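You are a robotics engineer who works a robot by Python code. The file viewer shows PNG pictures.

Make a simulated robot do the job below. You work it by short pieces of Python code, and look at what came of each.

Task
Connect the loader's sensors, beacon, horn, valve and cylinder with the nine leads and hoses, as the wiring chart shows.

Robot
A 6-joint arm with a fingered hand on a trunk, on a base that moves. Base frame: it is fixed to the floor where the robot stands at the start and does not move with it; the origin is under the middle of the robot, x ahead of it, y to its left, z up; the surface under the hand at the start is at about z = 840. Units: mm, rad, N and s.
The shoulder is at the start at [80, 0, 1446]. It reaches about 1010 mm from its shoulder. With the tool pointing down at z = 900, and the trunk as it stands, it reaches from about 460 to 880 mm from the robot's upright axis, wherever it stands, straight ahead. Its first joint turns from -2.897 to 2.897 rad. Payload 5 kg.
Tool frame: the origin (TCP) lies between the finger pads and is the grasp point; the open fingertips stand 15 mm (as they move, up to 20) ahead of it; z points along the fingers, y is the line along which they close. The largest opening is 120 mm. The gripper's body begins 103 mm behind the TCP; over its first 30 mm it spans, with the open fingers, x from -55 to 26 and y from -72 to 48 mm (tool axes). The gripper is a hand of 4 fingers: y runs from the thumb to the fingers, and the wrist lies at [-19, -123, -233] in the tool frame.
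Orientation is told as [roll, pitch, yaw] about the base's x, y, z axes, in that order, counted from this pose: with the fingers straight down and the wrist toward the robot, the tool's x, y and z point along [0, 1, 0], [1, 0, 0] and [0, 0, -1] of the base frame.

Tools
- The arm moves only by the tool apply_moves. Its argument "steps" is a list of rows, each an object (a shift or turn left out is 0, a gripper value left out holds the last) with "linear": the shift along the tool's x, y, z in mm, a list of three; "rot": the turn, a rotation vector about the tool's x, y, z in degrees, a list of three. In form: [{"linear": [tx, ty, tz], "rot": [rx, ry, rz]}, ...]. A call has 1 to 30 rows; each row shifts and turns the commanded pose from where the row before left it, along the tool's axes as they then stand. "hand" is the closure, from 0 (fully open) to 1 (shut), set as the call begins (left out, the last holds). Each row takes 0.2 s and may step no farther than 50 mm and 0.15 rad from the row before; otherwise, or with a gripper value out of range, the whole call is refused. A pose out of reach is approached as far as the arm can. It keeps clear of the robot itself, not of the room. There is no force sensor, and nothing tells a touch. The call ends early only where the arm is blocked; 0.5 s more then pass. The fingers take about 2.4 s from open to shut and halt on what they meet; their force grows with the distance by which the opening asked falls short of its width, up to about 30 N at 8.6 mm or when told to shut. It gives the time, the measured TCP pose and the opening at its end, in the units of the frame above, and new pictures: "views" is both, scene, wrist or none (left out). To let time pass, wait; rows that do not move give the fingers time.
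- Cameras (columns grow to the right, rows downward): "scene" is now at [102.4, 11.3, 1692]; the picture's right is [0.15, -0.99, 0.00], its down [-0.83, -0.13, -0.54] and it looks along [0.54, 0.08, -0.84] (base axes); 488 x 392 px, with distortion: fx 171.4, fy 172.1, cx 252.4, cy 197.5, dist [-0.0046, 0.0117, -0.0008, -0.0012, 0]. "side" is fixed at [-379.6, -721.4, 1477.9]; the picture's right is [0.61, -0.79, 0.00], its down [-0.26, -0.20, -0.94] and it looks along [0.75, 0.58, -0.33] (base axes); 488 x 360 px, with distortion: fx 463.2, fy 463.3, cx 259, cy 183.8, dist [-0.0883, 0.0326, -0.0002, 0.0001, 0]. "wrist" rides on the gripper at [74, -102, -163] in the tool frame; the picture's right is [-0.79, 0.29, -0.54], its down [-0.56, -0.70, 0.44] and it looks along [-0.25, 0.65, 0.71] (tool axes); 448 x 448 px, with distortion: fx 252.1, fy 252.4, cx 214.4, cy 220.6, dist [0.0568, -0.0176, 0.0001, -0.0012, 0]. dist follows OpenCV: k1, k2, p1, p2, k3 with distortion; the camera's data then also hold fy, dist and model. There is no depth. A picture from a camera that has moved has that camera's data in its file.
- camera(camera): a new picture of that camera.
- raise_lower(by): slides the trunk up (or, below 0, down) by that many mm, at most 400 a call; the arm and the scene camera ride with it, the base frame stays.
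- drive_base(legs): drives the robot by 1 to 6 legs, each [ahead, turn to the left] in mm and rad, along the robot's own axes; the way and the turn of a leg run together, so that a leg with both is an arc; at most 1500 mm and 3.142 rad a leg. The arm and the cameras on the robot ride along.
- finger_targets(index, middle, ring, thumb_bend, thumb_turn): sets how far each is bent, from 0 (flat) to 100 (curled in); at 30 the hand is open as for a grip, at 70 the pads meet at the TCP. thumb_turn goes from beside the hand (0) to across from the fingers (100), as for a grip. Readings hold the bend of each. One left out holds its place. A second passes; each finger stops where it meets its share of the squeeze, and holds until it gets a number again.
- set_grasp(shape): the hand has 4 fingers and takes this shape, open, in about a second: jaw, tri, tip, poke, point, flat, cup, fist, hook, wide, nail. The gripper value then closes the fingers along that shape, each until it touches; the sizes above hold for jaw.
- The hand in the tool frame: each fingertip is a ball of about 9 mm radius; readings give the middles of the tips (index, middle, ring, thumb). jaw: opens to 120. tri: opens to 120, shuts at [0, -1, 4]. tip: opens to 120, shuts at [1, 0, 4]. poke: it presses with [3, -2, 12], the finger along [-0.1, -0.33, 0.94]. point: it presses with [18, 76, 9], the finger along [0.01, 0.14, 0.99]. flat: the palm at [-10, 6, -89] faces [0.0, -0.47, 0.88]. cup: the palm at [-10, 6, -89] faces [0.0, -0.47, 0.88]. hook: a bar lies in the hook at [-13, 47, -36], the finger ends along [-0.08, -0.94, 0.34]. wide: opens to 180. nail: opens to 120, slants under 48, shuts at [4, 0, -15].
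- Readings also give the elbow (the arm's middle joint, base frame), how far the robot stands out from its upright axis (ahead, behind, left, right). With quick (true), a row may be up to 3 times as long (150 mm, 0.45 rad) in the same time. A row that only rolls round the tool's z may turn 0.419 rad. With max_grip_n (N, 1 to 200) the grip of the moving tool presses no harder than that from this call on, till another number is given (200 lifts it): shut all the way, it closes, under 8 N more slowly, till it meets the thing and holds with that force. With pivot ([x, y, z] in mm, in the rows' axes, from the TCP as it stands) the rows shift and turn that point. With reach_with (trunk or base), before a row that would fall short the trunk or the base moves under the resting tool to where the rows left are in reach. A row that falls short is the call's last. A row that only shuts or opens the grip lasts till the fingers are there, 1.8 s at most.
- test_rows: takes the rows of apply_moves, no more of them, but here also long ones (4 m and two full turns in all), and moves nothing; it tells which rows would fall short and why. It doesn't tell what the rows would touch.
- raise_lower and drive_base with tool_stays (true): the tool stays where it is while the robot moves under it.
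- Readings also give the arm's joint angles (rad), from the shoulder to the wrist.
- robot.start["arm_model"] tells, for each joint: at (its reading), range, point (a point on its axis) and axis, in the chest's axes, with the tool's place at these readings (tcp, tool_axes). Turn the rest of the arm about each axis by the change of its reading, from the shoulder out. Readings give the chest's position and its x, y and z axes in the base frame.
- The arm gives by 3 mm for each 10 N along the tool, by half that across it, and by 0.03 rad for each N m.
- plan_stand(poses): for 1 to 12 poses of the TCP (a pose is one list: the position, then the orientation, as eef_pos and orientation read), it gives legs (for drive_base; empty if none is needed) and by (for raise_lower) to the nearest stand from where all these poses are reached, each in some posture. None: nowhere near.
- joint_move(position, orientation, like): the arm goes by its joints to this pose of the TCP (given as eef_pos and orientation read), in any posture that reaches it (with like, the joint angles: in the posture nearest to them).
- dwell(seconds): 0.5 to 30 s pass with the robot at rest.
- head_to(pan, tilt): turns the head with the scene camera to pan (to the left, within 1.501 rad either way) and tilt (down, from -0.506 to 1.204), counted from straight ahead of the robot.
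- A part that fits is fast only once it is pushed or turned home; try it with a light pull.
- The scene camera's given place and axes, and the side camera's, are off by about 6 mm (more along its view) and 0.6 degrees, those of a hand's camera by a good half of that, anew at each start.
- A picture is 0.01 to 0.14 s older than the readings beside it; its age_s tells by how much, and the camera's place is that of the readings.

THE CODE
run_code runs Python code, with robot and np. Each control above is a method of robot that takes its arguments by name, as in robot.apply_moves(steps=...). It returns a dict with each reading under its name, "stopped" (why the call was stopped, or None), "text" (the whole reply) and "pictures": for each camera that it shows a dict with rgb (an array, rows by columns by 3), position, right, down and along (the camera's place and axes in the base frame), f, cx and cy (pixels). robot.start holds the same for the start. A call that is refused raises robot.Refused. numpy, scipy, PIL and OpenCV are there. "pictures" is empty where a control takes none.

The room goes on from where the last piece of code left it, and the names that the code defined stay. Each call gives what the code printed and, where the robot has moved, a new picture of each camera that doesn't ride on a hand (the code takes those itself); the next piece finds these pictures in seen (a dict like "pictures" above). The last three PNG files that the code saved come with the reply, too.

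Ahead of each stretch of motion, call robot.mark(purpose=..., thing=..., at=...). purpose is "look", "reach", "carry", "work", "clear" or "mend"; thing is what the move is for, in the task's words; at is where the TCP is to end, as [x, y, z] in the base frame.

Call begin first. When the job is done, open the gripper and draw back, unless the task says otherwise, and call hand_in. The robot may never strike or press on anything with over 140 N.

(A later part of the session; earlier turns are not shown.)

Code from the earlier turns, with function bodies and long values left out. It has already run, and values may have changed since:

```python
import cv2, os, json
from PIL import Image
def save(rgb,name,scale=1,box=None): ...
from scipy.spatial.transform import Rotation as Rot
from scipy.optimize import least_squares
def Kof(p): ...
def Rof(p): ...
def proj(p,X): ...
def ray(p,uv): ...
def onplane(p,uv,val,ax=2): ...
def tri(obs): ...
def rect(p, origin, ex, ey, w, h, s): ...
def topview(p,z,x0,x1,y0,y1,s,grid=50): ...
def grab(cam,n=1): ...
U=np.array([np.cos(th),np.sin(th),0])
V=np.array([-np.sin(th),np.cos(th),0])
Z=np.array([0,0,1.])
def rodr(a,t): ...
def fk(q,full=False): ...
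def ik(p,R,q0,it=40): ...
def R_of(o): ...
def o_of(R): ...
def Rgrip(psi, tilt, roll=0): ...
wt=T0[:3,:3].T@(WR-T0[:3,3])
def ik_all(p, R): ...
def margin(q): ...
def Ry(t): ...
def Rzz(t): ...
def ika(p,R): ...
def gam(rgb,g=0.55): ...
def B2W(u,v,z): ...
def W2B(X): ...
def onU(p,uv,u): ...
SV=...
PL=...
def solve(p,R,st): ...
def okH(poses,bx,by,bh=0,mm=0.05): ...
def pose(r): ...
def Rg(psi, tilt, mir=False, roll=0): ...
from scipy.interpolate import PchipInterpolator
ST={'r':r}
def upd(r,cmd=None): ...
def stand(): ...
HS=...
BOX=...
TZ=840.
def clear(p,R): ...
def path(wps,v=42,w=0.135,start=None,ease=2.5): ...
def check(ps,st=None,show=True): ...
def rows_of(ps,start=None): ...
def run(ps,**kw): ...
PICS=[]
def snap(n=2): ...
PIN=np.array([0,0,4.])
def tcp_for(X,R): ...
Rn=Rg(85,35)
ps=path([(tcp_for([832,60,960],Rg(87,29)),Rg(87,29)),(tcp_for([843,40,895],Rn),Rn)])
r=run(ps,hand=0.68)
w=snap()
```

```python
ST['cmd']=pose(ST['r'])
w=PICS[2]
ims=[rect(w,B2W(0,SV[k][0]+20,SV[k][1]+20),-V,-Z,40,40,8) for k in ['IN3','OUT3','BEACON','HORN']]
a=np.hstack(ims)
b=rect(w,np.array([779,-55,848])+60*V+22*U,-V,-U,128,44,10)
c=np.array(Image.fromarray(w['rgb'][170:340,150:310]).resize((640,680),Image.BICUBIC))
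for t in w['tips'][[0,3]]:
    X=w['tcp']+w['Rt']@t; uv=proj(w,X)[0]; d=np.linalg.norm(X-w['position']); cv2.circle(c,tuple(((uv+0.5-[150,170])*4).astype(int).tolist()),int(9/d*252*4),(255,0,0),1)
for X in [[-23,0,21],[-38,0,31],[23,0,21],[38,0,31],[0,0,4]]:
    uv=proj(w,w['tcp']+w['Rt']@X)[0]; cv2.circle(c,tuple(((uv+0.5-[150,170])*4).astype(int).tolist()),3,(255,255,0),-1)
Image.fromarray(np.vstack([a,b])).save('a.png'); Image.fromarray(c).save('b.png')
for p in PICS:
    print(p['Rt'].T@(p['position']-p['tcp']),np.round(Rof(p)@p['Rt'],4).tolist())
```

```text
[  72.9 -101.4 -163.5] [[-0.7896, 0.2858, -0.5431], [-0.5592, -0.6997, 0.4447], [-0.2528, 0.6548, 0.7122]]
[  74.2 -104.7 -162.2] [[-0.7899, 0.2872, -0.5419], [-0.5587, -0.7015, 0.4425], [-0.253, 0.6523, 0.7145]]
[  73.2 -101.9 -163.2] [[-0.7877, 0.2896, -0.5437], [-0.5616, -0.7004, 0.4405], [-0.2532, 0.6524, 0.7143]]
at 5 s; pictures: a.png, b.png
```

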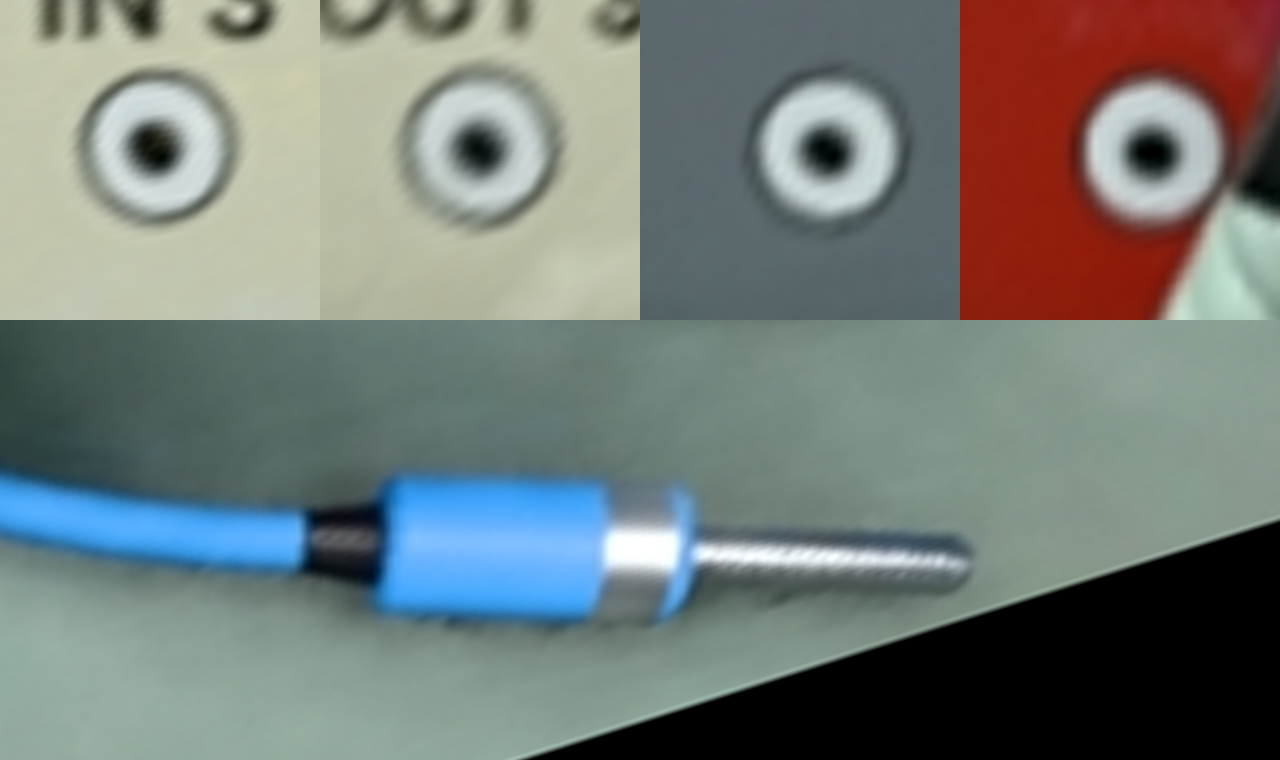

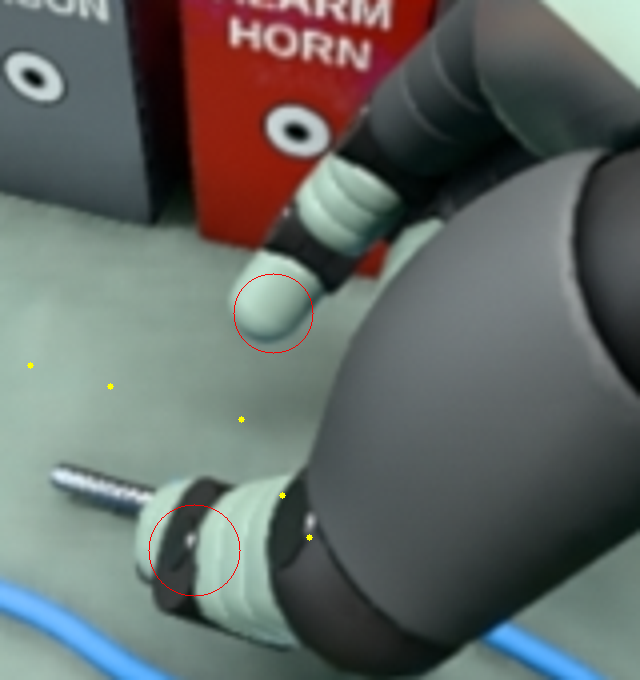

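```python
from scipy.ndimage import gaussian_filter, map_coordinates
def rays(p,uv):
    n=cv2.undistortPointsIter(np.array(uv,float).reshape(-1,1,2),Kof(p),np.array(p['dist'],float),None,None,(3,30,1e-9))[:,0]
    d=np.c_[n,np.ones(len(n))]@Rof(p); return d/np.linalg.norm(d,axis=1)[:,None]
def find_socket(p,X,search=6,mask=None,rmax=11.5):
    c=proj(p,X)[0]
    if not(4<c[0]<443 and 4<c[1]<443) or (X-p['position'])@p['along']<0: return None,0
    J=np.c_[proj(p,X+V)[0]-c,proj(p,X+Z)[0]-c]; Ji=np.linalg.inv(J)
    n=int(np.abs(J).sum(1).max()*rmax)+2; img=p['rgb'].astype(float); ss=3
    def res(cc,ci=None):
        ci=np.round(cc).astype(int) if ci is None else ci
        g=(np.arange((2*n+1)*ss)-(ss-1)/2)/ss-n
        du,dv=np.meshgrid(g+ci[0]-cc[0],g+ci[1]-cc[1]); a=Ji[0,0]*du+Ji[0,1]*dv; b=Ji[1,0]*du+Ji[1,1]*dv; rr=np.hypot(a,b)
        sm=lambda r0:gaussian_filter(np.clip((r0-rr)/0.6+0.5,0,1),0.6*ss)[ss//2::ss,ss//2::ss]
        h,wh,ol=sm(3.4),sm(8.6),sm(9.6)
        uu,vv=np.meshgrid(np.arange(-n,n+1)+ci[0],np.arange(-n,n+1)+ci[1])
        r0=np.hypot(Ji[0,0]*(uu-ci[0])+Ji[0,1]*(vv-ci[1]),Ji[1,0]*(uu-ci[0])+Ji[1,1]*(vv-ci[1]))
        m=(r0<rmax)&(uu>=0)&(vv>=0)&(uu<448)&(vv<448)
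        if mask is not None: m&=mask[np.clip(vv,0,447),np.clip(uu,0,447)]
        A=np.c_[h[m],wh[m],ol[m],np.ones(m.sum())]; y=img[vv[m],uu[m]]
        co=np.linalg.lstsq(A,y,rcond=None)[0]; e=y-A@co
        return e,y,co
    best=None
    for du in range(-search,search+1):
        for dv in range(-search,search+1):
            e,y,co=res(np.round(c)+[du,dv]); sc=1-(e**2).sum()/((y-y.mean(0))**2).sum()
            if co[0].mean()>-40: sc-=1
            if best is None or sc>best[0]: best=(sc,np.round(c)+[du,dv])
    ci=best[1].astype(int)
    s=least_squares(lambda cc:res(cc,ci)[0].ravel(),best[1]+0.01,diff_step=None,x_scale=1,loss='soft_l1',f_scale=15)
    e,y,co=res(s.x,ci); return s.x,1-(e**2).sum()/((y-y.mean(0))**2).sum()
SK={k:B2W(0,v,z) for k,(v,z) in SV.items()}
OBS={}
for i,names in [(0,['GATE','TRAY','PART','IN1','IN2','OUT1','OUT2','OPEN']),(1,['GATE','TRAY','PART','IN1','IN2','IN3','OUT1','OUT2','OUT3','COIL','A','B','P','OPEN','SHUT','FILTER']),(2,['IN2','IN3','OUT2','OUT3','BEACON','HORN'])]:
    for k in names:
        uv,sc=find_socket(PICS[i],SK[k],4)
        if uv is not None:
            print(i,k,uv,round(sc,2),uv-proj(PICS[i],SK[k])[0])
            if sc>0.6: OBS[(i,k)]=uv
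```

```text
0 GATE [75.5 88.1] 0.96 [ 0.3 -2. ]
0 TRAY [109.5 116.6] 0.97 [ 0.5 -1.8]
0 PART [140.9 143. ] 0.97 [ 0.5 -1.6]
0 IN1 [192.1 154.7] 0.96 [ 0.9 -1.2]
0 IN2 [215.3 174.9] 0.94 [ 1.1 -1. ]
0 OUT1 [177.5 173.7] 0.91 [ 0.8 -1.2]
0 OUT2 [199.2 191.8] 0.95 [ 0.9 -1. ]
0 OPEN [349.9 317.5] 0.96 [2.1 0.3]
1 GATE [ 10.3 122.9] 0.95 [-0.5 -0.2]
1 TRAY [ 55.8 156.8] 0.94 [-0.3  0.1]
1 PART [ 97.2 187.7] 0.96 [-0.1  0.3]
1 IN1 [158.7 205.2] 0.95 [0.5 0.8]
1 IN2 [188.8 228.8] 0.93 [0.8 1.1]
1 IN3 [216.8 250.9] 0.9 [0.8 1.1]
1 OUT1 [144.3 223. ] 0.92 [0.3 0.6]
1 OUT2 [171.7 243.8] 0.88 [0.6 0.9]
1 OUT3 [197.4 263.4] 0.91 [0.6 1. ]
1 COIL [319.9 332.8] 0.87 [2.5 2.7]
1 A [301.6 343.7] 0.87 [2.  2.4]
1 B [319.5 357.8] 0.74 [2.  2.6]
1 P [358.4 363.5] 0.9 [2.4 2.8]
1 OPEN [355.3 385. ] 0.83 [2.2 2.3]
1 SHUT [374.1 399.6] 0.94 [2.2 2.3]
1 FILTER [432.5 424.1] 0.86 [2.8 2.8]
2 IN2 [  4.1 109.2] 0.92 [-1.7 -2. ]
2 IN3 [ 55.4 118. ] 0.95 [-1.3 -1.9]
2 OUT2 [ 39.  164.1] 0.94 [-0.8 -1.3]
2 OUT3 [ 82.7 173.3] 0.95 [-0.6 -1.2]
2 BEACON [158.  188.9] 0.98 [ 2.7 -0.4]
2 HORN [223.8 202.4] 0.95 [ 3.8 -0.1]
at 5 s; pictures: none, as the robot has not moved
```

```python
CN=np.array([74,-102,-163.]); 
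RN=Rof({'right':[-0.7891,0.2875,-0.5429],'down':[-0.5598,-0.7005,0.4426],'along':[-0.253,0.6532,0.7137]})
for p in PICS: p['raw']=(np.array(p['position'],float),Rof(p))
NAMES=list(SV); FREE={}; TIPOBS={}
CAL=dict(dc=np.zeros(3),dr=np.zeros(3),u0=0.,ang=0.)
def rv(v): return cv2.Rodrigues(np.array(v,float))[0]
def tool_est(p):
    # mean of the tool pose from the reading and from the picture's data
    if 'raw' not in p: p['raw']=(np.array(p['position'],float),Rof(p))
    c,Rc=p['raw']; Rt2=Rc.T@RN; Rm=Rot.from_matrix(np.array([Rt2,p['Rt']])).mean().as_matrix()
    return 0.5*(p['tcp']+c-Rm@CN),Rm
def setcam(p,t,Rt,dc=None,dr=None):
    dc=CAL['dc'] if dc is None else dc; dr=CAL['dr'] if dr is None else dr
    Rc=RN@rv(dr)@Rt.T; p['position']=t+Rt@(CN+dc); p['right'],p['down'],p['along']=Rc; p['T']=(t,Rt)
def bundle(verbose=True):
    ids=sorted({i for i,k in OBS}|{i for i,k in TIPOBS}); fk_=list(FREE); te={i:tool_est(PICS[i]) for i in ids}
    def unpack(x):
        dc,dr,u0,ang=x[:3],x[3:6]*1e-3,x[6],x[7]*1e-3; s=x[8:8+2*18].reshape(-1,2); o=44
        f=x[o:o+3*len(fk_)].reshape(-1,3); o+=3*len(fk_); d=x[o:].reshape(-1,6)
        L={k:B2W(u0+ang*s[j,0],s[j,0],s[j,1]) for j,k in enumerate(NAMES)}; L.update({k:f[j] for j,k in enumerate(fk_)})
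        return dc,dr,u0,ang,s,L,d
    def res(x):
        dc,dr,u0,ang,s,L,d=unpack(x); out=[]
        for j,i in enumerate(ids):
            p=PICS[i]; t,Rt=te[i]; setcam(p,t+d[j,:3],rv(d[j,3:]*1e-3)@Rt,dc,dr)
            ks=[k for a,k in OBS if a==i]
            if ks: out.append(((proj(p,[L[k] for k in ks])-[OBS[(i,k)] for k in ks])/np.array([0.15 if k in SV else 0.4 for k in ks])[:,None]).ravel())
            for a,k in TIPOBS:
                if a==i: out.append((proj(p,p['T'][0]+p['T'][1]@p['tips'][k])[0]-TIPOBS[(a,k)])/0.8)
        out+= [(d[:,:3]/1.0).ravel(),(d[:,3:]/1.8).ravel(),dc/3,dr/0.005]
        sv=np.array([SV[k] for k in NAMES]); out.append(((s-sv)/20).ravel())
        for h in (51,116):
            z=s[sv[:,1]==h,1]; out.append((z-z.mean())/0.3)
        return np.concatenate(out)
    x0=np.r_[CAL['dc'],CAL['dr']*1e3,CAL['u0'],CAL['ang']*1e3,np.array([W2B(SK[k])[1:] for k in NAMES]).ravel(),np.array([FREE[k] for k in fk_]).ravel(),np.array([PICS[i].get('d',np.zeros(6)) for i in ids]).ravel()]
    sol=least_squares(res,x0,loss='soft_l1',f_scale=2.5); res(sol.x)
    dc,dr,u0,ang,s,L,d=unpack(sol.x); CAL.update(dc=dc,dr=dr,u0=u0,ang=ang)
    for k in NAMES: SK[k]=L[k]
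    for k in fk_: FREE[k]=L[k]
    for j,i in enumerate(ids): PICS[i]['d']=d[j]
    sd=np.sqrt(np.diag(np.linalg.pinv(sol.jac.T@sol.jac)))
    e={ok:proj(PICS[ok[0]],L[ok[1]])[0]-uv for ok,uv in OBS.items()}
    print('dc',dc,'+-',sd[:3],'dr mrad',dr*1e3,'+-',sd[3:6],'u0 %.1f+-%.1f ang %.2f deg'%(u0,sd[6],np.degrees(ang)),'rms px %.2f'%np.sqrt(np.mean(np.square(list(e.values())))))
    print('bad',{k:v for k,v in e.items() if np.abs(v).max()>0.6})
    if verbose:
        print({k:np.round(s[j],1).tolist() for j,k in enumerate(NAMES)}); print({k:FREE[k] for k in fk_}); print(d)
def crop(p,c,h=20,s=12,marks=(),g=1):
    x0,y0=int(round(c[0]))-h,int(round(c[1]))-h
    M=np.array([[s,0,(-x0+0.5)*s-0.5],[0,s,(-y0+0.5)*s-0.5]],float)
    im=cv2.warpAffine(gam(p['rgb'],g),M,(2*h*s,2*h*s),flags=cv2.INTER_CUBIC)
    for m in marks:
        q=(M@np.r_[m[:2],1]); cv2.circle(im,(int(round(q[0])),int(round(q[1]))),2 if len(m)==2 else int(m[2]*s),(255,0,0),-1 if len(m)==2 else 1)
    return im
TIPOBS[(2,0)]=np.array([150+268/4-0.5,170+305/4-0.5])
bundle()
ims=[]
for c in [(779,-55),(845,50),(907,250)]:
    ims.append(np.hstack([rect(PICS[i],np.array([c[0],c[1],847.])+45*V+15*U,-V,-U,90,30,7) for i in (1,2)]))
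Image.fromarray(np.vstack(ims)).save('a.png')
```

```text
dc [-2.  -0.2 -0.5] +- [1.2 1.7 2. ] dr mrad [-3.6  0.1 -4.4] +- [2.6 2.4 4.1] u0 -2.0+-1.8 ang 0.30 deg rms px 0.04
bad {}
{'GATE': [298.5, 53.1], 'TRAY': [223.5, 53.1], 'PART': [148.6, 53.1], 'OUT1': [53.8, 53.1], 'OUT2': [-6.1, 53.1], 'OUT3': [-65.8, 53.1], 'IN1': [53.6, 117.9], 'IN2': [-6.2, 117.9], 'IN3': [-65.9, 117.9], 'BEACON': [-160.7, 53.1], 'HORN': [-235.5, 53.1], 'COIL': [-313.3, 117.9], 'A': [-339.1, 52.9], 'B': [-391.3, 52.9], 'P': [-416.9, 117.8], 'OPEN': [-498.7, 53.2], 'SHUT': [-558.5, 53.2], 'FILTER': [-647.6, 113.7]}
{}
[[-0.1 -0.5 -0.   0.3  0.1 -0.3]
 [ 0.1  0.7 -0.2 -0.  -0.1 -0.2]
 [ 0.   0.   0.2 -0.2  0.4  0.4]]
at 5 s; pictures: a.png
```

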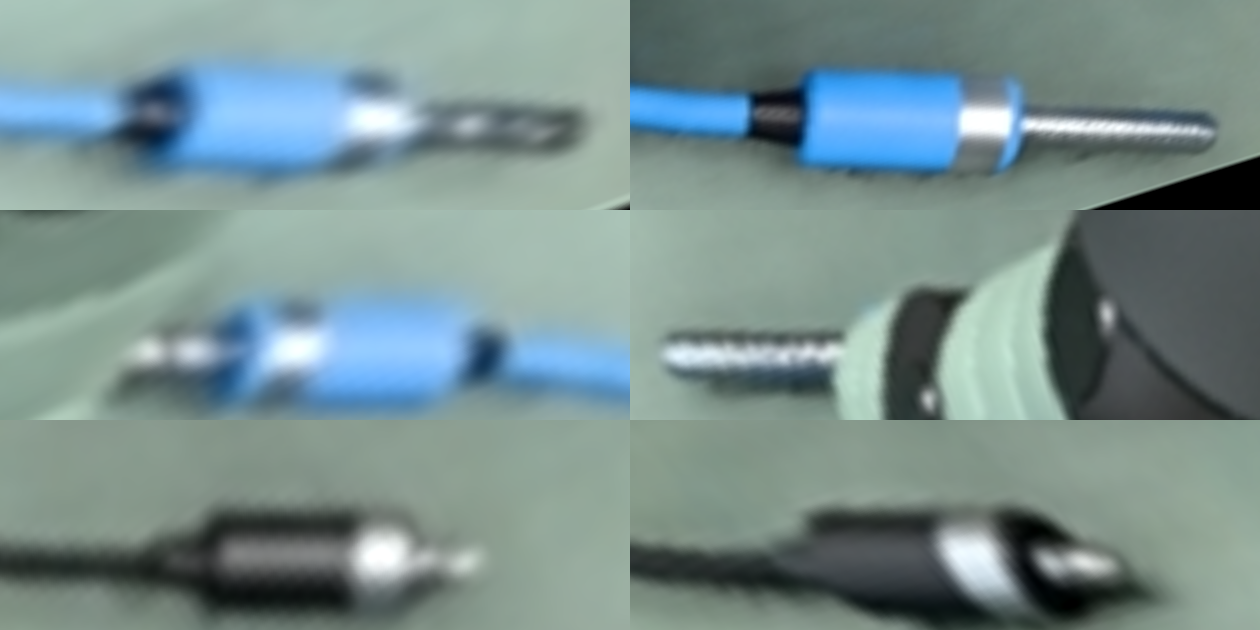

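```python
ST['cmd']=PICS[2]['T']; print(ST['cmd'][0])
tip=np.array([845,50,847.])+40.3*V-5.7*U
G=tip-48*V; G[2]=849.0
Rn=Rg(84.8,35); PIN=np.array([0.7,-0.7,3.7])
ps=path([(tcp_for(G+[0,0,14],Rn),Rn),(tcp_for(G,Rn),Rn)],v=22); check(ps)
robot.mark(purpose='reach',thing='blue hose, left plug',at=ps[-1][0].tolist())
r=run(ps)
w=snap(); a=crop(w,(214,273),60,5)
r=robot.apply_moves(steps=[{'linear':[0,0,0],'rot':[0,0,0]}],hand=1.0); upd(r,ST['cmd']); print(r['text'])
w=snap(); Image.fromarray(np.hstack([a,crop(w,(214,273),60,5)])).save('a.png')
```

```text
[840.9  40.8 897. ]
rows 5 margin 0.91 table -1.5 boxes 30.3 elbow x 221 z 1063 q3 1.32
t 6.9 pos [840.5  37.6 855.3] err [ 1.4 -2.5  3.7] rot err deg [ 0.3 -0.1  0. ] open 39.7 H 1445.7 tips [1.2, 26.8, 3.9] [1.3, -28.2, 2.8]
t: 7.6
eef_pos: [840.0, 37.8, 855.5]
orientation: [0.616, 0.0, -0.09]
opening: 28.6
shape: tip
bend: [61.0, 93.0, 95.0, 60.0, 100.0]
fingertips: [[1.3, 21.0, 4.4], [-11.5, -4.0, -55.5], [-33.2, -7.7, -64.8], [2.3, -25.8, 4.0]]
joint angles: [0.206, 0.269, 0.0, 1.328, 0.668, -1.018, -0.094]
elbow: [370.1, -30.2, 1066.9]
joints allow a turn about the tool's z of: [2.094, -1.047]
trunk travel left (down, up): [-725.0, 115.0]
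robot x, y, heading: [151.4, 3.2, -0.007]
stands out: [744.0, 296.0, 338.0, 338.0]
chest position: [147.1, -0.9, 1445.6]
chest axes: [[1.0, -0.0021, 0.0006], [0.0021, 1.0, 0.0001], [-0.0006, -0.0001, 1.0]]
head pan, tilt: [0.152, 0.995]
at 8 s; pictures: scene, side, a.png
```

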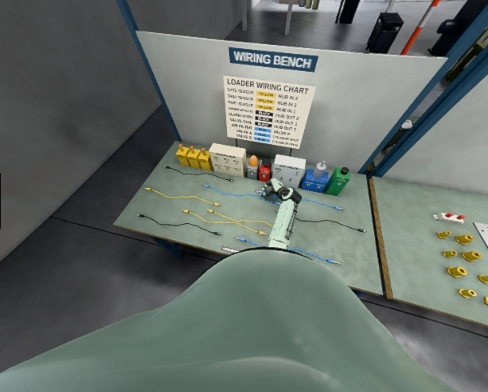

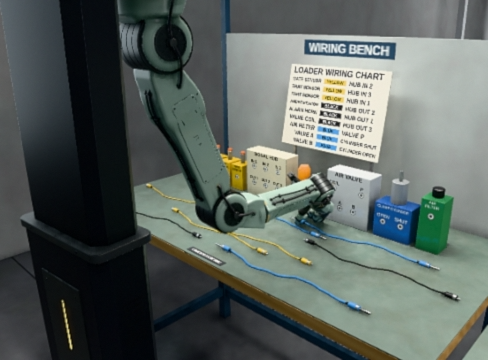

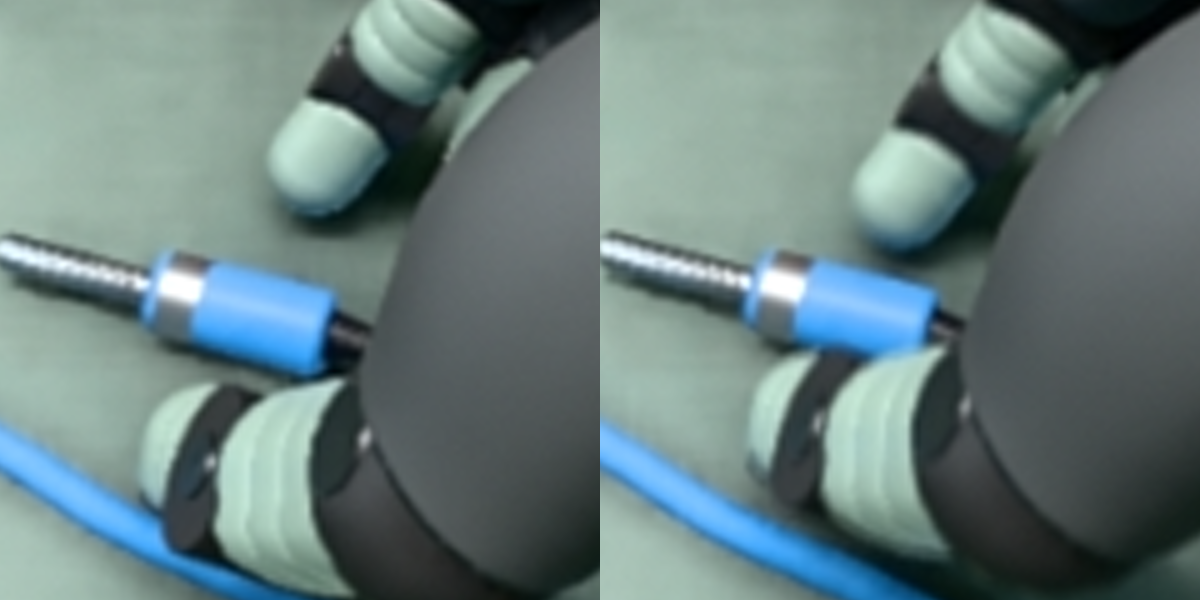

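```python
def locate(p,names=None,search=4,minsc=0.85,show=True):
    t,Rt=tool_est(p); setcam(p,t,Rt); got={}
    for k in (names or NAMES):
        uv,sc=find_socket(p,SK[k],search)
        if uv is not None and sc>minsc: OBS[(p['id'],k)]=uv; got[k]=(round(sc,2),np.round(uv-proj(p,SK[k])[0],1).tolist())
    if show: print(p['id'],got)
    return got
w=snap()
for i in (3,4,5): locate(PICS[i],['IN3','OUT2','OUT3','BEACON','HORN'])
bundle(False)
for i in (2,3,4,5): print(PICS[i]['T'][0],PICS[i]['tcp'],PICS[i]['raw'][0]-PICS[i]['Rt']@CN)
save(w['rgb'],'w.png',2)
```

```text
3 {'IN3': (np.float64(0.93), [0.2, -1.0]), 'OUT2': (np.float64(0.95), [0.1, -0.7]), 'OUT3': (np.float64(0.95), [0.2, -0.7]), 'BEACON': (np.float64(0.97), [0.4, -0.7]), 'HORN': (np.float64(0.97), [0.6, -0.6])}
4 {'IN3': (np.float64(0.93), [0.2, -1.0]), 'OUT2': (np.float64(0.95), [0.0, -0.7]), 'OUT3': (np.float64(0.95), [0.2, -0.7]), 'BEACON': (np.float64(0.98), [0.5, -0.6]), 'HORN': (np.float64(0.98), [0.7, -0.6])}
5 {'IN3': (np.float64(0.94), [0.0, -1.1]), 'OUT2': (np.float64(0.94), [-0.1, -0.7]), 'OUT3': (np.float64(0.95), [0.1, -0.7]), 'BEACON': (np.float64(0.98), [0.4, -0.7]), 'HORN': (np.float64(0.98), [0.7, -0.6])}
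dc [-2.1  0.1 -0.1] +- [1.2 1.6 1.9] dr mrad [-3.5  0.9 -4. ] +- [2.4 2.  3.9] u0 -1.9+-1.6 ang 0.24 deg rms px 0.04
bad {}
[840.9  40.4 897.5] [840.9  41.2 897. ] [840.9  40.4 896.7]
[839.5  37.9 854.7] [840.5  37.6 855.3] [838.9  38.  854.5]
[839.1  38.2 854.8] [840.   37.8 855.5] [838.4  38.2 854.6]
[839.3  38.2 854.6] [840.   37.8 855.5] [838.6  38.4 854.2]
at 8 s; pictures: w.png
```

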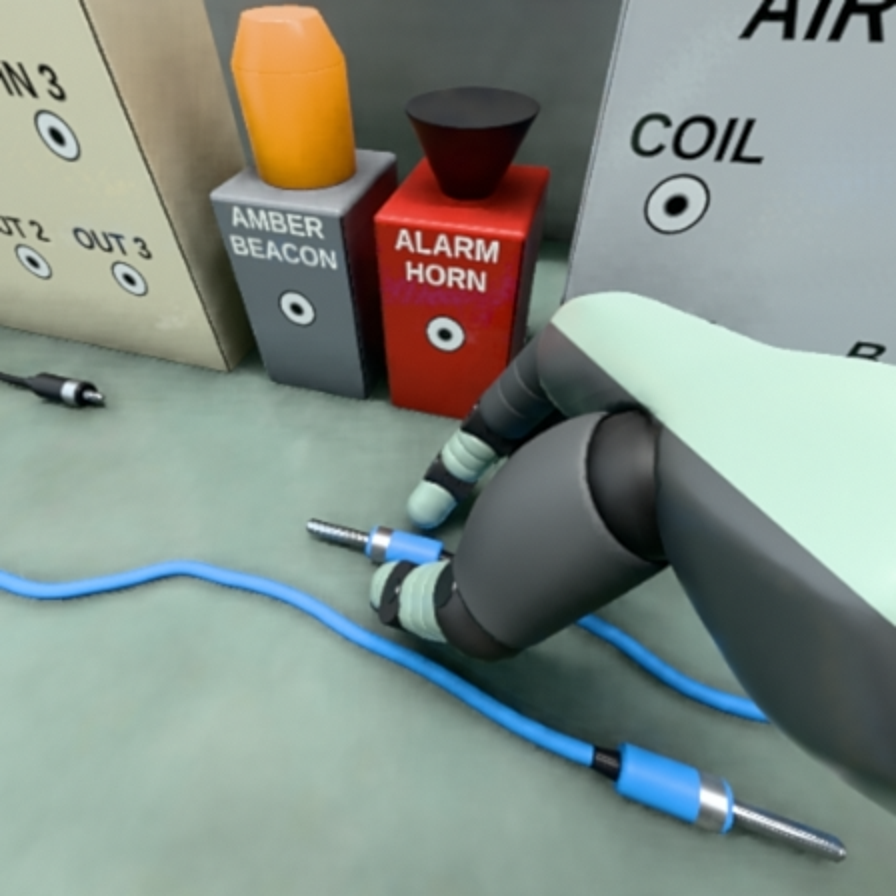

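```python
for i in (3,4,5): locate(PICS[i],['COIL'])
bundle(False)
ims=[]
for z in (847.,850.):
  for c in [(779,-55),(839.5,55)]:
    ims.append(np.hstack([rect(PICS[i],np.array([c[0],c[1],z])+45*V+13*U,-V,-U,90,26,5) for i in (1,2,3)]))
im=np.vstack(ims).copy()
for k in range(4): cv2.line(im,(0,130*k+65),(1350,130*k+65),(255,0,0),1)
Image.fromarray(im).save('a.png')
ims=[rect(PICS[i],B2W(-2.5,-60,30),-V,-Z,220,45,6) for i in (2,3)]
im=np.vstack(ims).copy()
for k in range(2): cv2.line(im,(0,270*k+180),(1320,270*k+180),(255,0,0),1)
Image.fromarray(im).save('b.png')
```

```text
3 {'COIL': (np.float64(0.94), [0.4, -0.2])}
4 {'COIL': (np.float64(0.94), [0.6, -0.1])}
5 {'COIL': (np.float64(0.94), [0.6, -0.2])}
dc [-2.  -0.  -0.1] +- [1.1 1.5 1.8] dr mrad [-3.6  1.2 -4.1] +- [2.3 1.7 3.3] u0 -1.9+-1.5 ang 0.24 deg rms px 0.04
bad {}
at 8 s; pictures: a.png, b.png
```

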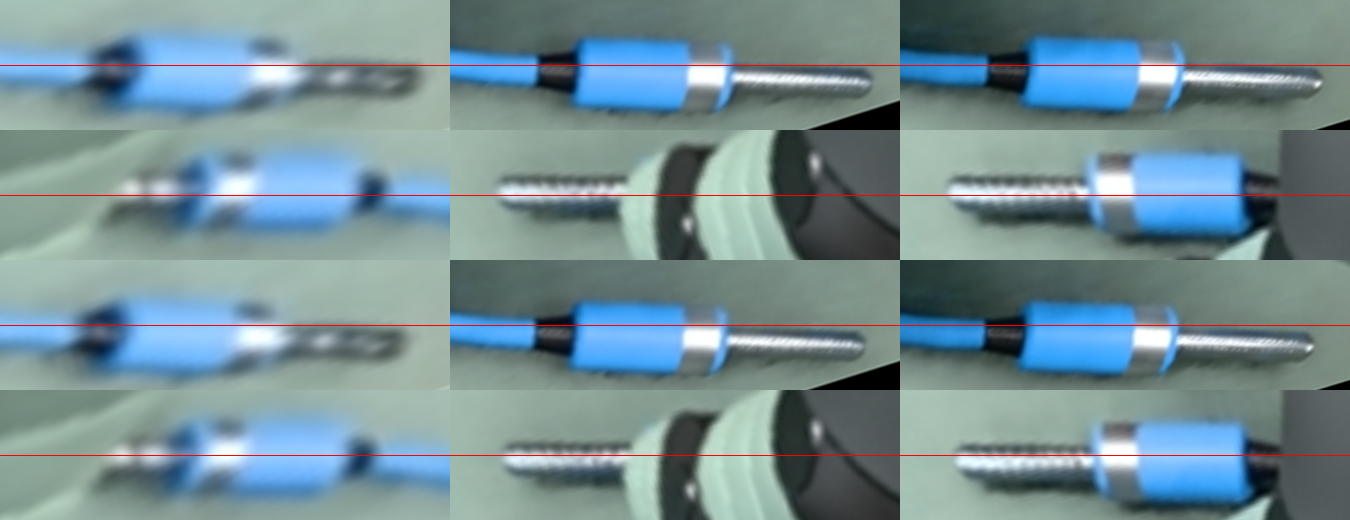

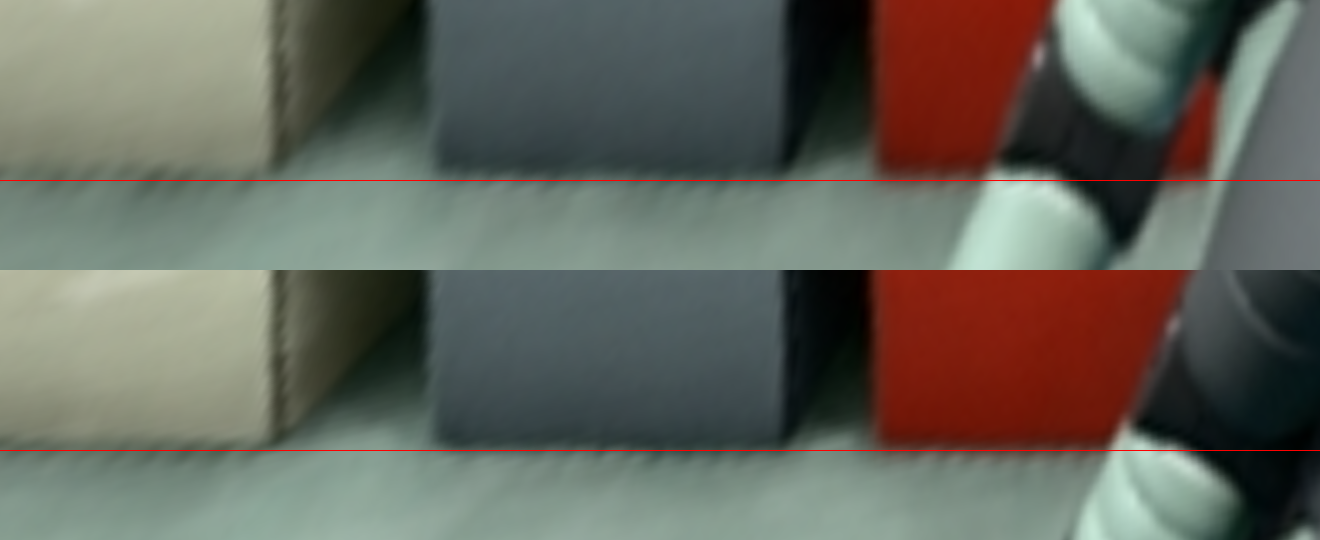

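```python
TZ=841.5
p0,Ra=ST['cmd']
robot.mark(purpose='reach',thing='blue hose, left plug',at=(p0+[0,0,2.7]).tolist())
r=run([(p0+[0,0,2.7],Ra)]*4,hand=1.0); print(r['bend'])
w=snap(); Image.fromarray(crop(w,(205,273),60,8)).save('a.png')
```

```text
t 9.2 pos [839.9  36.7 859.4] err [ 0.8 -3.4  5.1] rot err deg [ 0.2 -0.3 -0. ] open 4.2 H 1445.7 tips [3.5, 3.9, 2.9] [3.5, -7.2, 0.9]
[71.0, 97.0, 99.0, 68.0, 100.0]
at 9 s; pictures: scene, side, a.png
```

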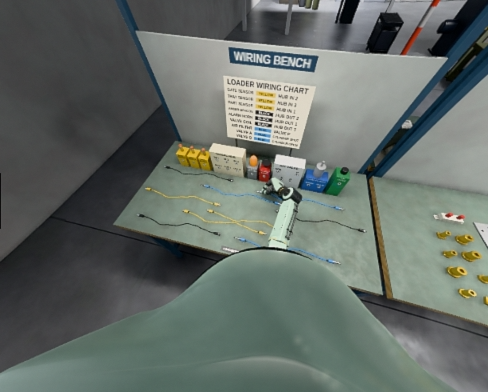

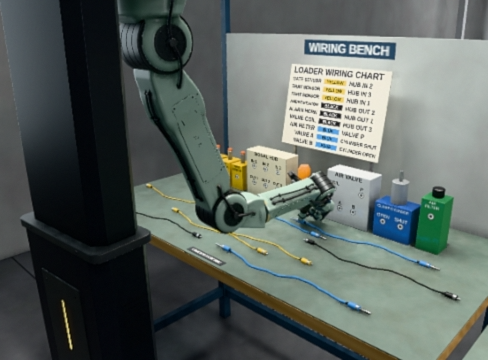

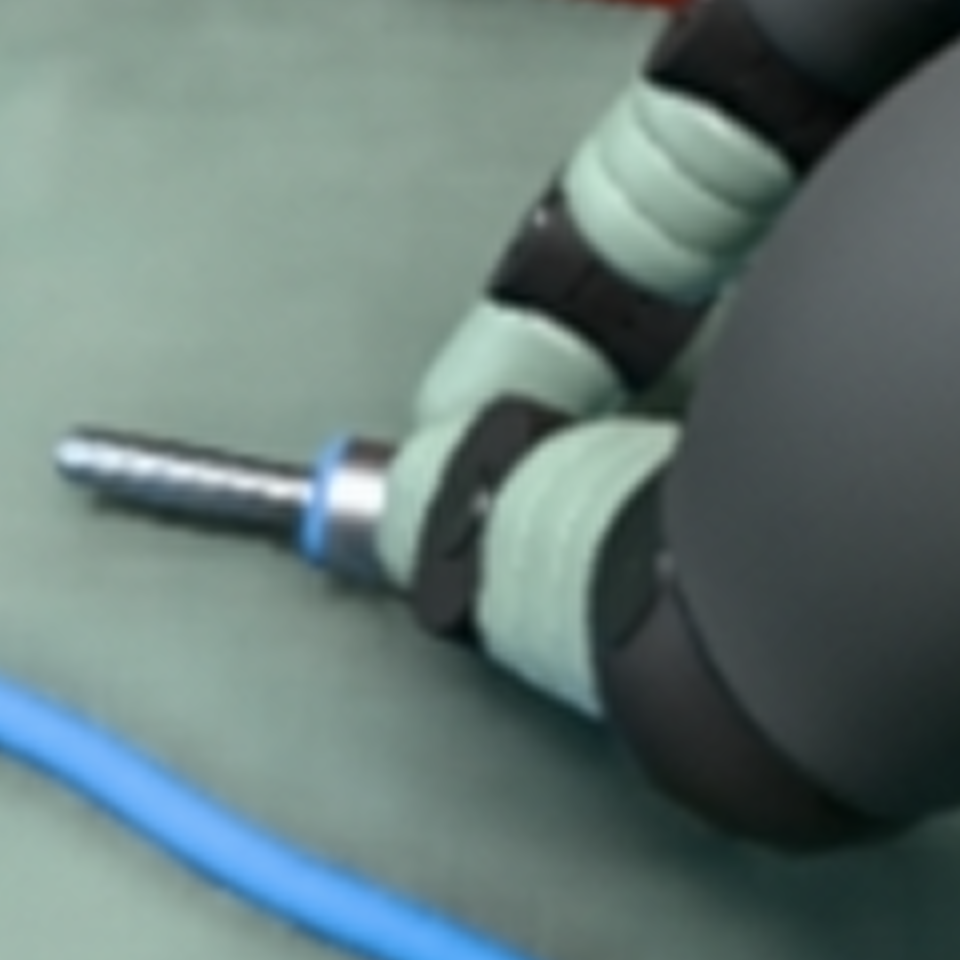

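```python
p0,Ra=ST['cmd']; Rn=Rg(84.8,18)
robot.mark(purpose='mend',thing='blue hose, left plug',at=[832,42,870])
ps=path([(p0+[-1,0,10],Rg(84.8,31)),(np.array([834,41,872.]),Rn)],v=20); check(ps)
r=run(ps,hand=0.75)
r=robot.set_grasp(shape='nail'); upd(r,ST['cmd']); print(r['text'])
w=snap(); save(w['rgb'],'w.png',2)
```

```text
rows 5 margin 0.90 table 5.8 boxes 32.2 elbow x 216 z 1060 q3 1.37
t 10.5 pos [834.   38.4 875.1] err [ 0.  -2.6  3.1] rot err deg [ 0.1 -0.2 -0.2] open 27.3 H 1446.7 tips [0.5, 24.1, 5.6] [0.1, -26.9, 4.2]
t: 11.4
eef_pos: [834.0, 38.5, 875.0]
orientation: [0.316, -0.003, -0.092]
opening: 108.1
shape: nail
bend: [31.0, 93.0, 95.0, 34.0, 97.0]
fingertips: [[0.1, 67.2, 3.2], [-11.1, -4.2, -56.1], [-33.0, -8.3, -65.1], [0.3, -69.9, 1.8]]
joint angles: [0.084, 0.241, 0.0, 1.529, 0.276, -1.112, 0.073]
elbow: [364.3, -13.8, 1058.8]
trunk travel left (down, up): [-725.0, 115.0]
robot x, y, heading: [151.4, 3.2, -0.007]
stands out: [765.0, 296.0, 338.0, 338.0]
chest position: [147.6, -0.2, 1446.7]
chest axes: [[1.0, -0.0021, -0.0001], [0.0021, 1.0, 0.0], [0.0001, 0.0, 1.0]]
head pan, tilt: [0.152, 0.995]
at 12 s; pictures: scene, side, w.png
```

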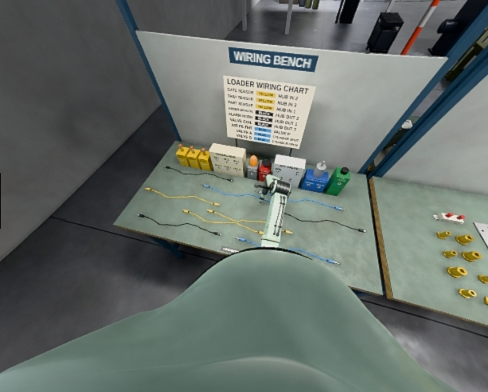

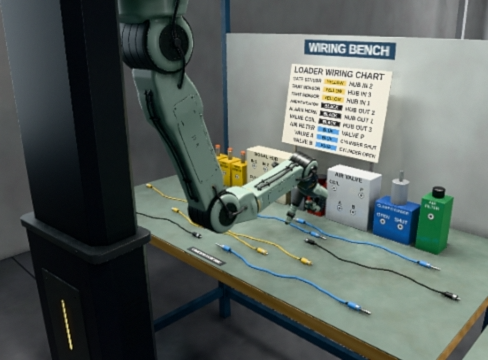

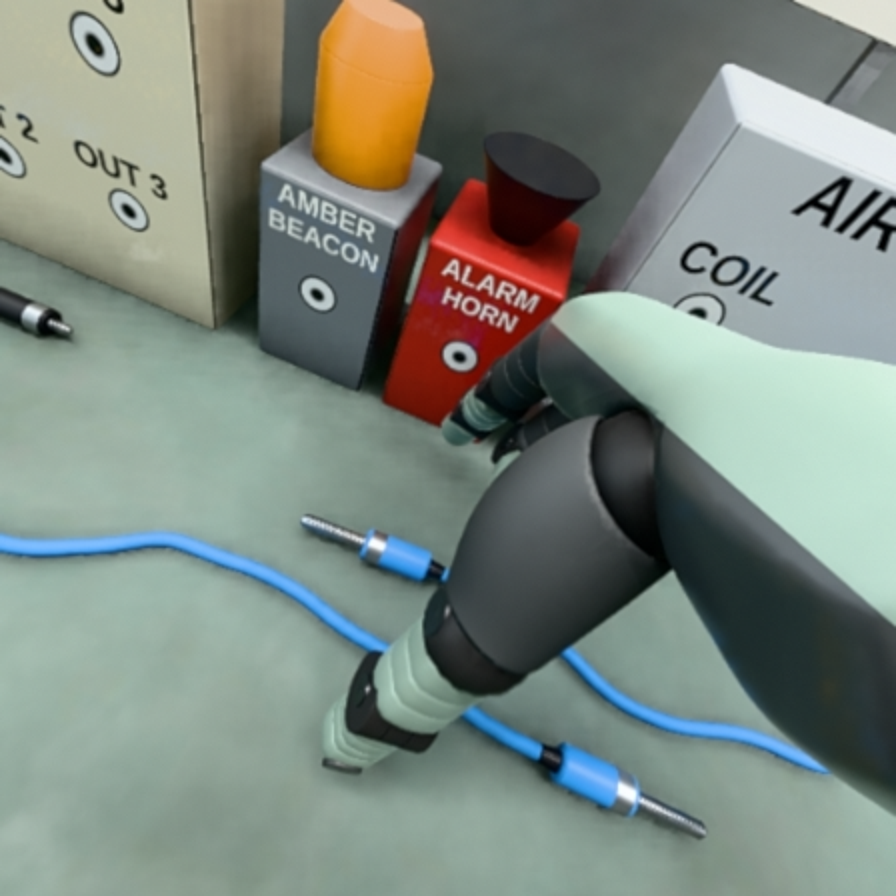

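```python
locate(w,['IN3','OUT3','BEACON','HORN']); bundle(False); print(w['T'][0])
ST['cmd']=w['T']
Rn=Rg(84.8,18)
robot.mark(purpose='reach',thing='blue hose, left plug',at=[838,42,845])
r=run([(ST['cmd'][0],ST['cmd'][1])],hand=0.79); print(r['text'])
w=snap(); Image.fromarray(crop(w,(214,273),60,8)).save('a.png')
```

```text
7 {'IN3': (np.float64(0.92), [1.3, 0.2]), 'OUT3': (np.float64(0.95), [1.0, -0.0]), 'BEACON': (np.float64(0.98), [0.8, -0.1]), 'HORN': (np.float64(0.96), [0.6, -0.3])}
dc [-2.  -0.2 -0.4] +- [1.  1.5 1.7] dr mrad [-3.6  1.3 -3.8] +- [2.3 1.6 3.2] u0 -2.0+-1.5 ang 0.22 deg rms px 0.04
bad {}
[833.2  38.5 874.2]
t 14.4 pos [834.   38.6 874.9] err [0.8 0.1 0.7] rot err deg [-0. -0.  0.] open 26.3 H 1446.7 tips [4.1, 21.5, -15.2] [2.8, -22.5, -15.5]
t: 14.4
eef_pos: [834.0, 38.6, 874.9]
orientation: [0.316, -0.003, -0.092]
opening: 26.3
shape: nail
bend: [72.0, 93.0, 95.0, 48.0, 100.0]
fingertips: [[4.1, 21.5, -15.2], [-11.1, -4.2, -56.1], [-32.5, -8.6, -65.7], [2.8, -22.5, -15.5]]
joint angles: [0.084, 0.241, 0.0, 1.529, 0.276, -1.112, 0.073]
elbow: [364.3, -13.8, 1058.8]
joints allow a turn about the tool's z of: [2.269, -1.745]
trunk travel left (down, up): [-725.0, 115.0]
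robot x, y, heading: [151.4, 3.2, -0.007]
stands out: [758.0, 296.0, 338.0, 338.0]
chest position: [147.6, -0.2, 1446.7]
chest axes: [[1.0, -0.0021, -0.0001], [0.0021, 1.0, 0.0], [0.0001, 0.0, 1.0]]
head pan, tilt: [0.152, 0.995]
at 14 s; pictures: scene, side, a.png
```

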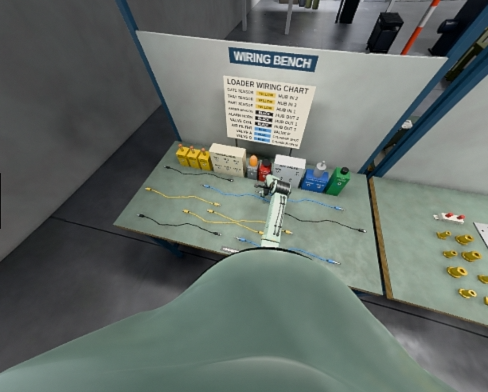

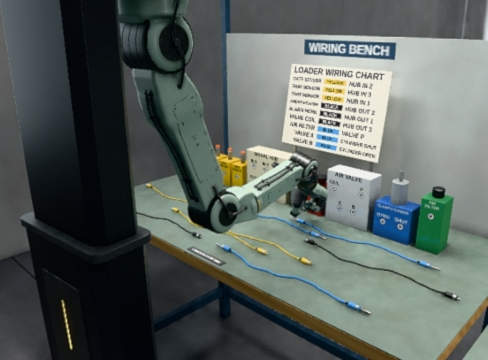

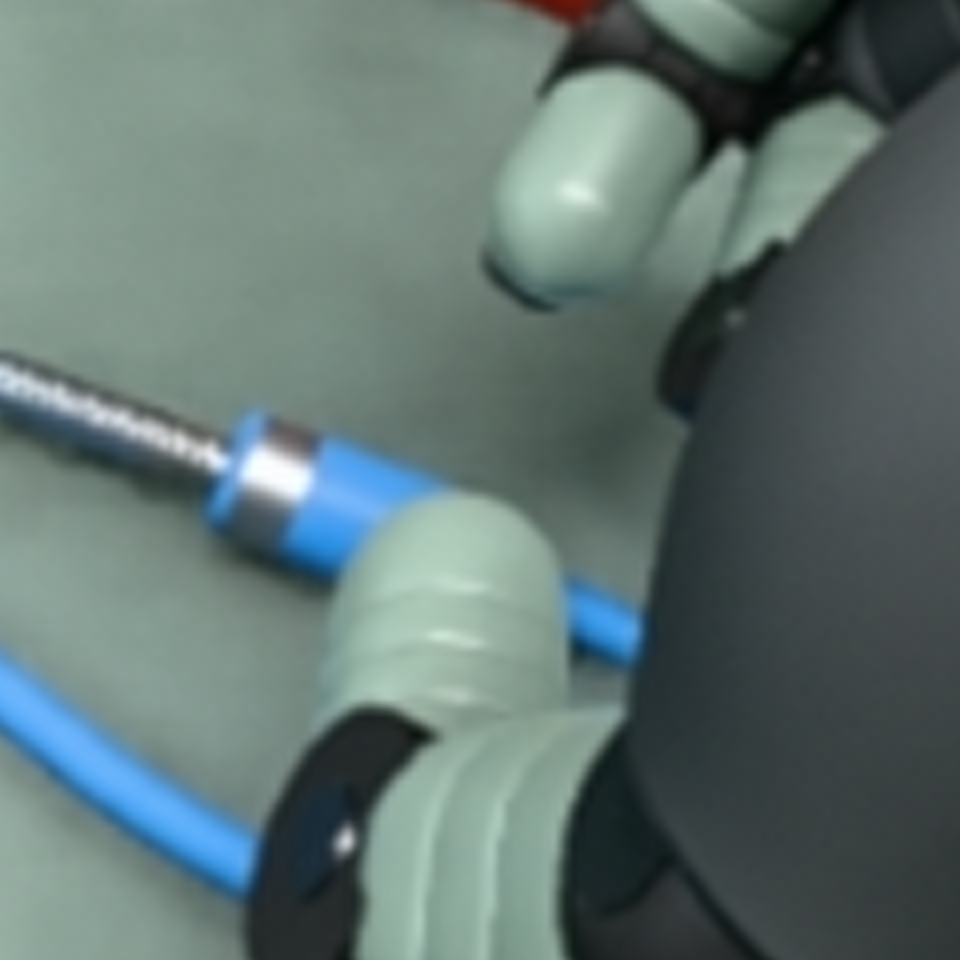

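```python
MOD={'B':dict(r=7.0,L=30.,rp=2.9,Lp=28.,band=(-9.,-2.)),'Y':dict(r=7.0,L=30.,rp=2.0,Lp=9.,band=(-9.,-2.)),'K':dict(r=6.0,L=30.,rp=1.7,Lp=9.,band=(-9.,-2.))}
def edges(kind,C,a,cam,smin=-99,smax=99):
    m=MOD[kind]; d=C-cam; d/=np.linalg.norm(d); n=np.cross(a,d); n/=np.linalg.norm(n); t=np.cross(n,a); t*=-np.sign(t@d)
    P=[];T=[];tag=[]
    def add(p,tt,s,g):
        if smin<=s<=smax: P.append(p);T.append(tt);tag.append(g)
    for sg in (1,-1):
        for s in np.arange(-m['L']+2,-1.5,1.5): add(C+s*a+sg*m['r']*n,a,s,'body')
        for s in np.arange(4,m['Lp']-m['rp'],1.5): add(C+s*a+sg*m['rp']*n,a,s,'pin')
    for s,g in [(m['band'][0],'b0'),(m['band'][1],'b1')]+([(-m['L'],'rear')] if a@d>-0.15 else []):
        for ph in np.radians(np.arange(-60,61,12)): add(C+s*a+m['r']*(np.cos(ph)*t+np.sin(ph)*n),-np.sin(ph)*t+np.cos(ph)*n,s,g)
    e=np.cross(d,n); e*=np.sign(e@a)
    for ph in np.radians([-45,-22,0,22,45]): add(C+(m['Lp']-m['rp'])*a+m['rp']*(np.cos(ph)*e+np.sin(ph)*n),-np.sin(ph)*e+np.cos(ph)*n,m['Lp']-1,'tip')
    return np.array(P),np.array(T),np.array(tag)
def dirv(psi,el): return np.array([np.cos(psi)*np.cos(el),np.sin(psi)*np.cos(el),np.sin(el)])
def fit_plug(p,kind,C,a,prior,smin=-99,smax=99,ws=(4,2.5,1.5,1.2,1.2),skip=(),show=True):
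    from scipy.ndimage import spline_filter
    img=[spline_filter(p['rgb'][...,c].astype(float),3) for c in range(3)]
    x=np.r_[C,np.degrees(np.arctan2(a[1],a[0])),np.degrees(np.arcsin(a[2]))]
    un=lambda x:(x[:3],dirv(*np.radians(x[3:])))
    for wd in ws:
        C,a=un(x); P,T,tag=edges(kind,C,a,p['position'],smin,smax)
        q=proj(p,P); tt=proj(p,P+T*0.5)-q; tt/=np.linalg.norm(tt,axis=1)[:,None]; nn=np.c_[-tt[:,1],tt[:,0]]
        g=np.arange(-wd-0.5,wd+0.51,0.1)
        S=q[:,None,None,:]+g[None,:,None,None]*nn[:,None,None,:]+np.array([-0.7,0,0.7])[None,None,:,None]*tt[:,None,None,:]
        col=np.stack([map_coordinates(im,[S[...,1],S[...,0]],order=3,prefilter=False,mode='nearest') for im in img],-1).mean(2)
        gr=np.linalg.norm(col[:,10:]-col[:,:-10],axis=2); gg=g[5:-5]
        pk=np.zeros_like(gr,bool); pk[:,1:-1]=(gr[:,1:-1]>=gr[:,2:])&(gr[:,1:-1]>=gr[:,:-2])
        sc=np.where(pk,np.minimum(gr,60)*np.exp(-0.5*(gg/(0.8*wd))**2),0); j=sc.argmax(1); amp=gr[np.arange(len(j)),j]
        ok=(sc.max(1)>0)&(amp>14)&~np.isin(tag,skip)&(q.min(1)>2)&(q.max(1)<445); E=q+gg[j][:,None]*nn; wt_=np.minimum(amp/50,1)*ok
        def res(x):
            C,a=un(x); P,T,tg=edges(kind,C,a,p['position'],smin,smax)
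            if len(P)!=len(E): return np.r_[np.zeros(len(E)),prior(C,a)]
            return np.r_[((proj(p,P)-E)*nn).sum(1)*wt_/0.45,prior(C,a)]
        sol=least_squares(res,x,loss='soft_l1',f_scale=1.0); x=sol.x
    C,a=un(x); P,T,tag2=edges(kind,C,a,p['position'],smin,smax)
    if show and len(P)==len(E):
        q=proj(p,P); c=proj(p,C)[0]; ax=proj(p,C+a)[0]-c; ax/=np.linalg.norm(ax); e=((E-q)*nn).sum(1)
        out=np.where(np.isin(tag,['body','pin']),np.sign(((q-c)@[-ax[1],ax[0]])*(nn@[-ax[1],ax[0]])),np.sign(nn@ax))
        print(' edge bias px',{str(g):(round(float(np.median((e*out)[ok&(tag==g)])),2),int((ok&(tag==g)).sum())) for g in np.unique(tag) if (ok&(tag==g)).any()},'rms %.2f'%np.sqrt(np.mean(e[ok]**2)))
    return C,a
def overlay(p,kind,C,a,h=45,s=8,extra=(),c=None,g=1):
    P,T,tag=edges(kind,C,a,p['position']); q=proj(p,P)
    return crop(p,proj(p,C-2*a)[0] if c is None else c,h,s,[tuple(x) for x in q]+list(extra),g)
def on_table(kind,sz=0.3): return lambda C,a:np.r_[(C[2]-TZ-MOD[kind]['r'])/sz,a[2]/0.01]
TZ=841.0
ims=[]
for i,C,a in [(7,np.array([841,63,848.]),V),(3,np.array([841,63,848.]),V),(2,np.array([776,-63,848.]),-V),(7,np.array([776,-63,848.]),-V)]:
    C,a=fit_plug(PICS[i],'B',C,a,on_table('B')); print(i,C,np.degrees(np.arctan2(a[1],a[0])))
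    ims.append(overlay(PICS[i],'B',C,a,50,6))
    if i==7 and a[1]>0: Cp,ap=C,a
Image.fromarray(np.vstack([np.hstack(ims[:2]),np.hstack(ims[2:])])).save('a.png')
```

```text
edge bias px {'b0': (-0.02, 11), 'b1': (-0.32, 11), 'body': (-0.71, 36), 'pin': (0.01, 18), 'rear': (0.2, 11), 'tip': (0.39, 5)} rms 0.50
7 [839.5  60.5 847.5] 88.2504261695615
 edge bias px {'b0': (0.11, 11), 'b1': (-0.33, 10), 'body': (-0.21, 35), 'pin': (0.25, 25), 'rear': (0.19, 10), 'tip': (-0.26, 4)} rms 0.35
3 [839.9  60.4 847.8] 84.45486611732497
 edge bias px {'b0': (0.25, 10), 'b1': (-0.03, 9), 'body': (-0.17, 16), 'pin': (-0.08, 15), 'rear': (-0.22, 9), 'tip': (-0.24, 1)} rms 0.49
2 [777.  -64.3 848.1] -94.42442160246055
 edge bias px {'b0': (0.18, 11), 'b1': (-0.22, 10), 'body': (-0.74, 32), 'pin': (0.05, 22), 'rear': (-0.02, 10), 'tip': (0.08, 5)} rms 0.56
7 [775.5 -64.1 847.8] -98.9105184793679
at 14 s; pictures: a.png
```

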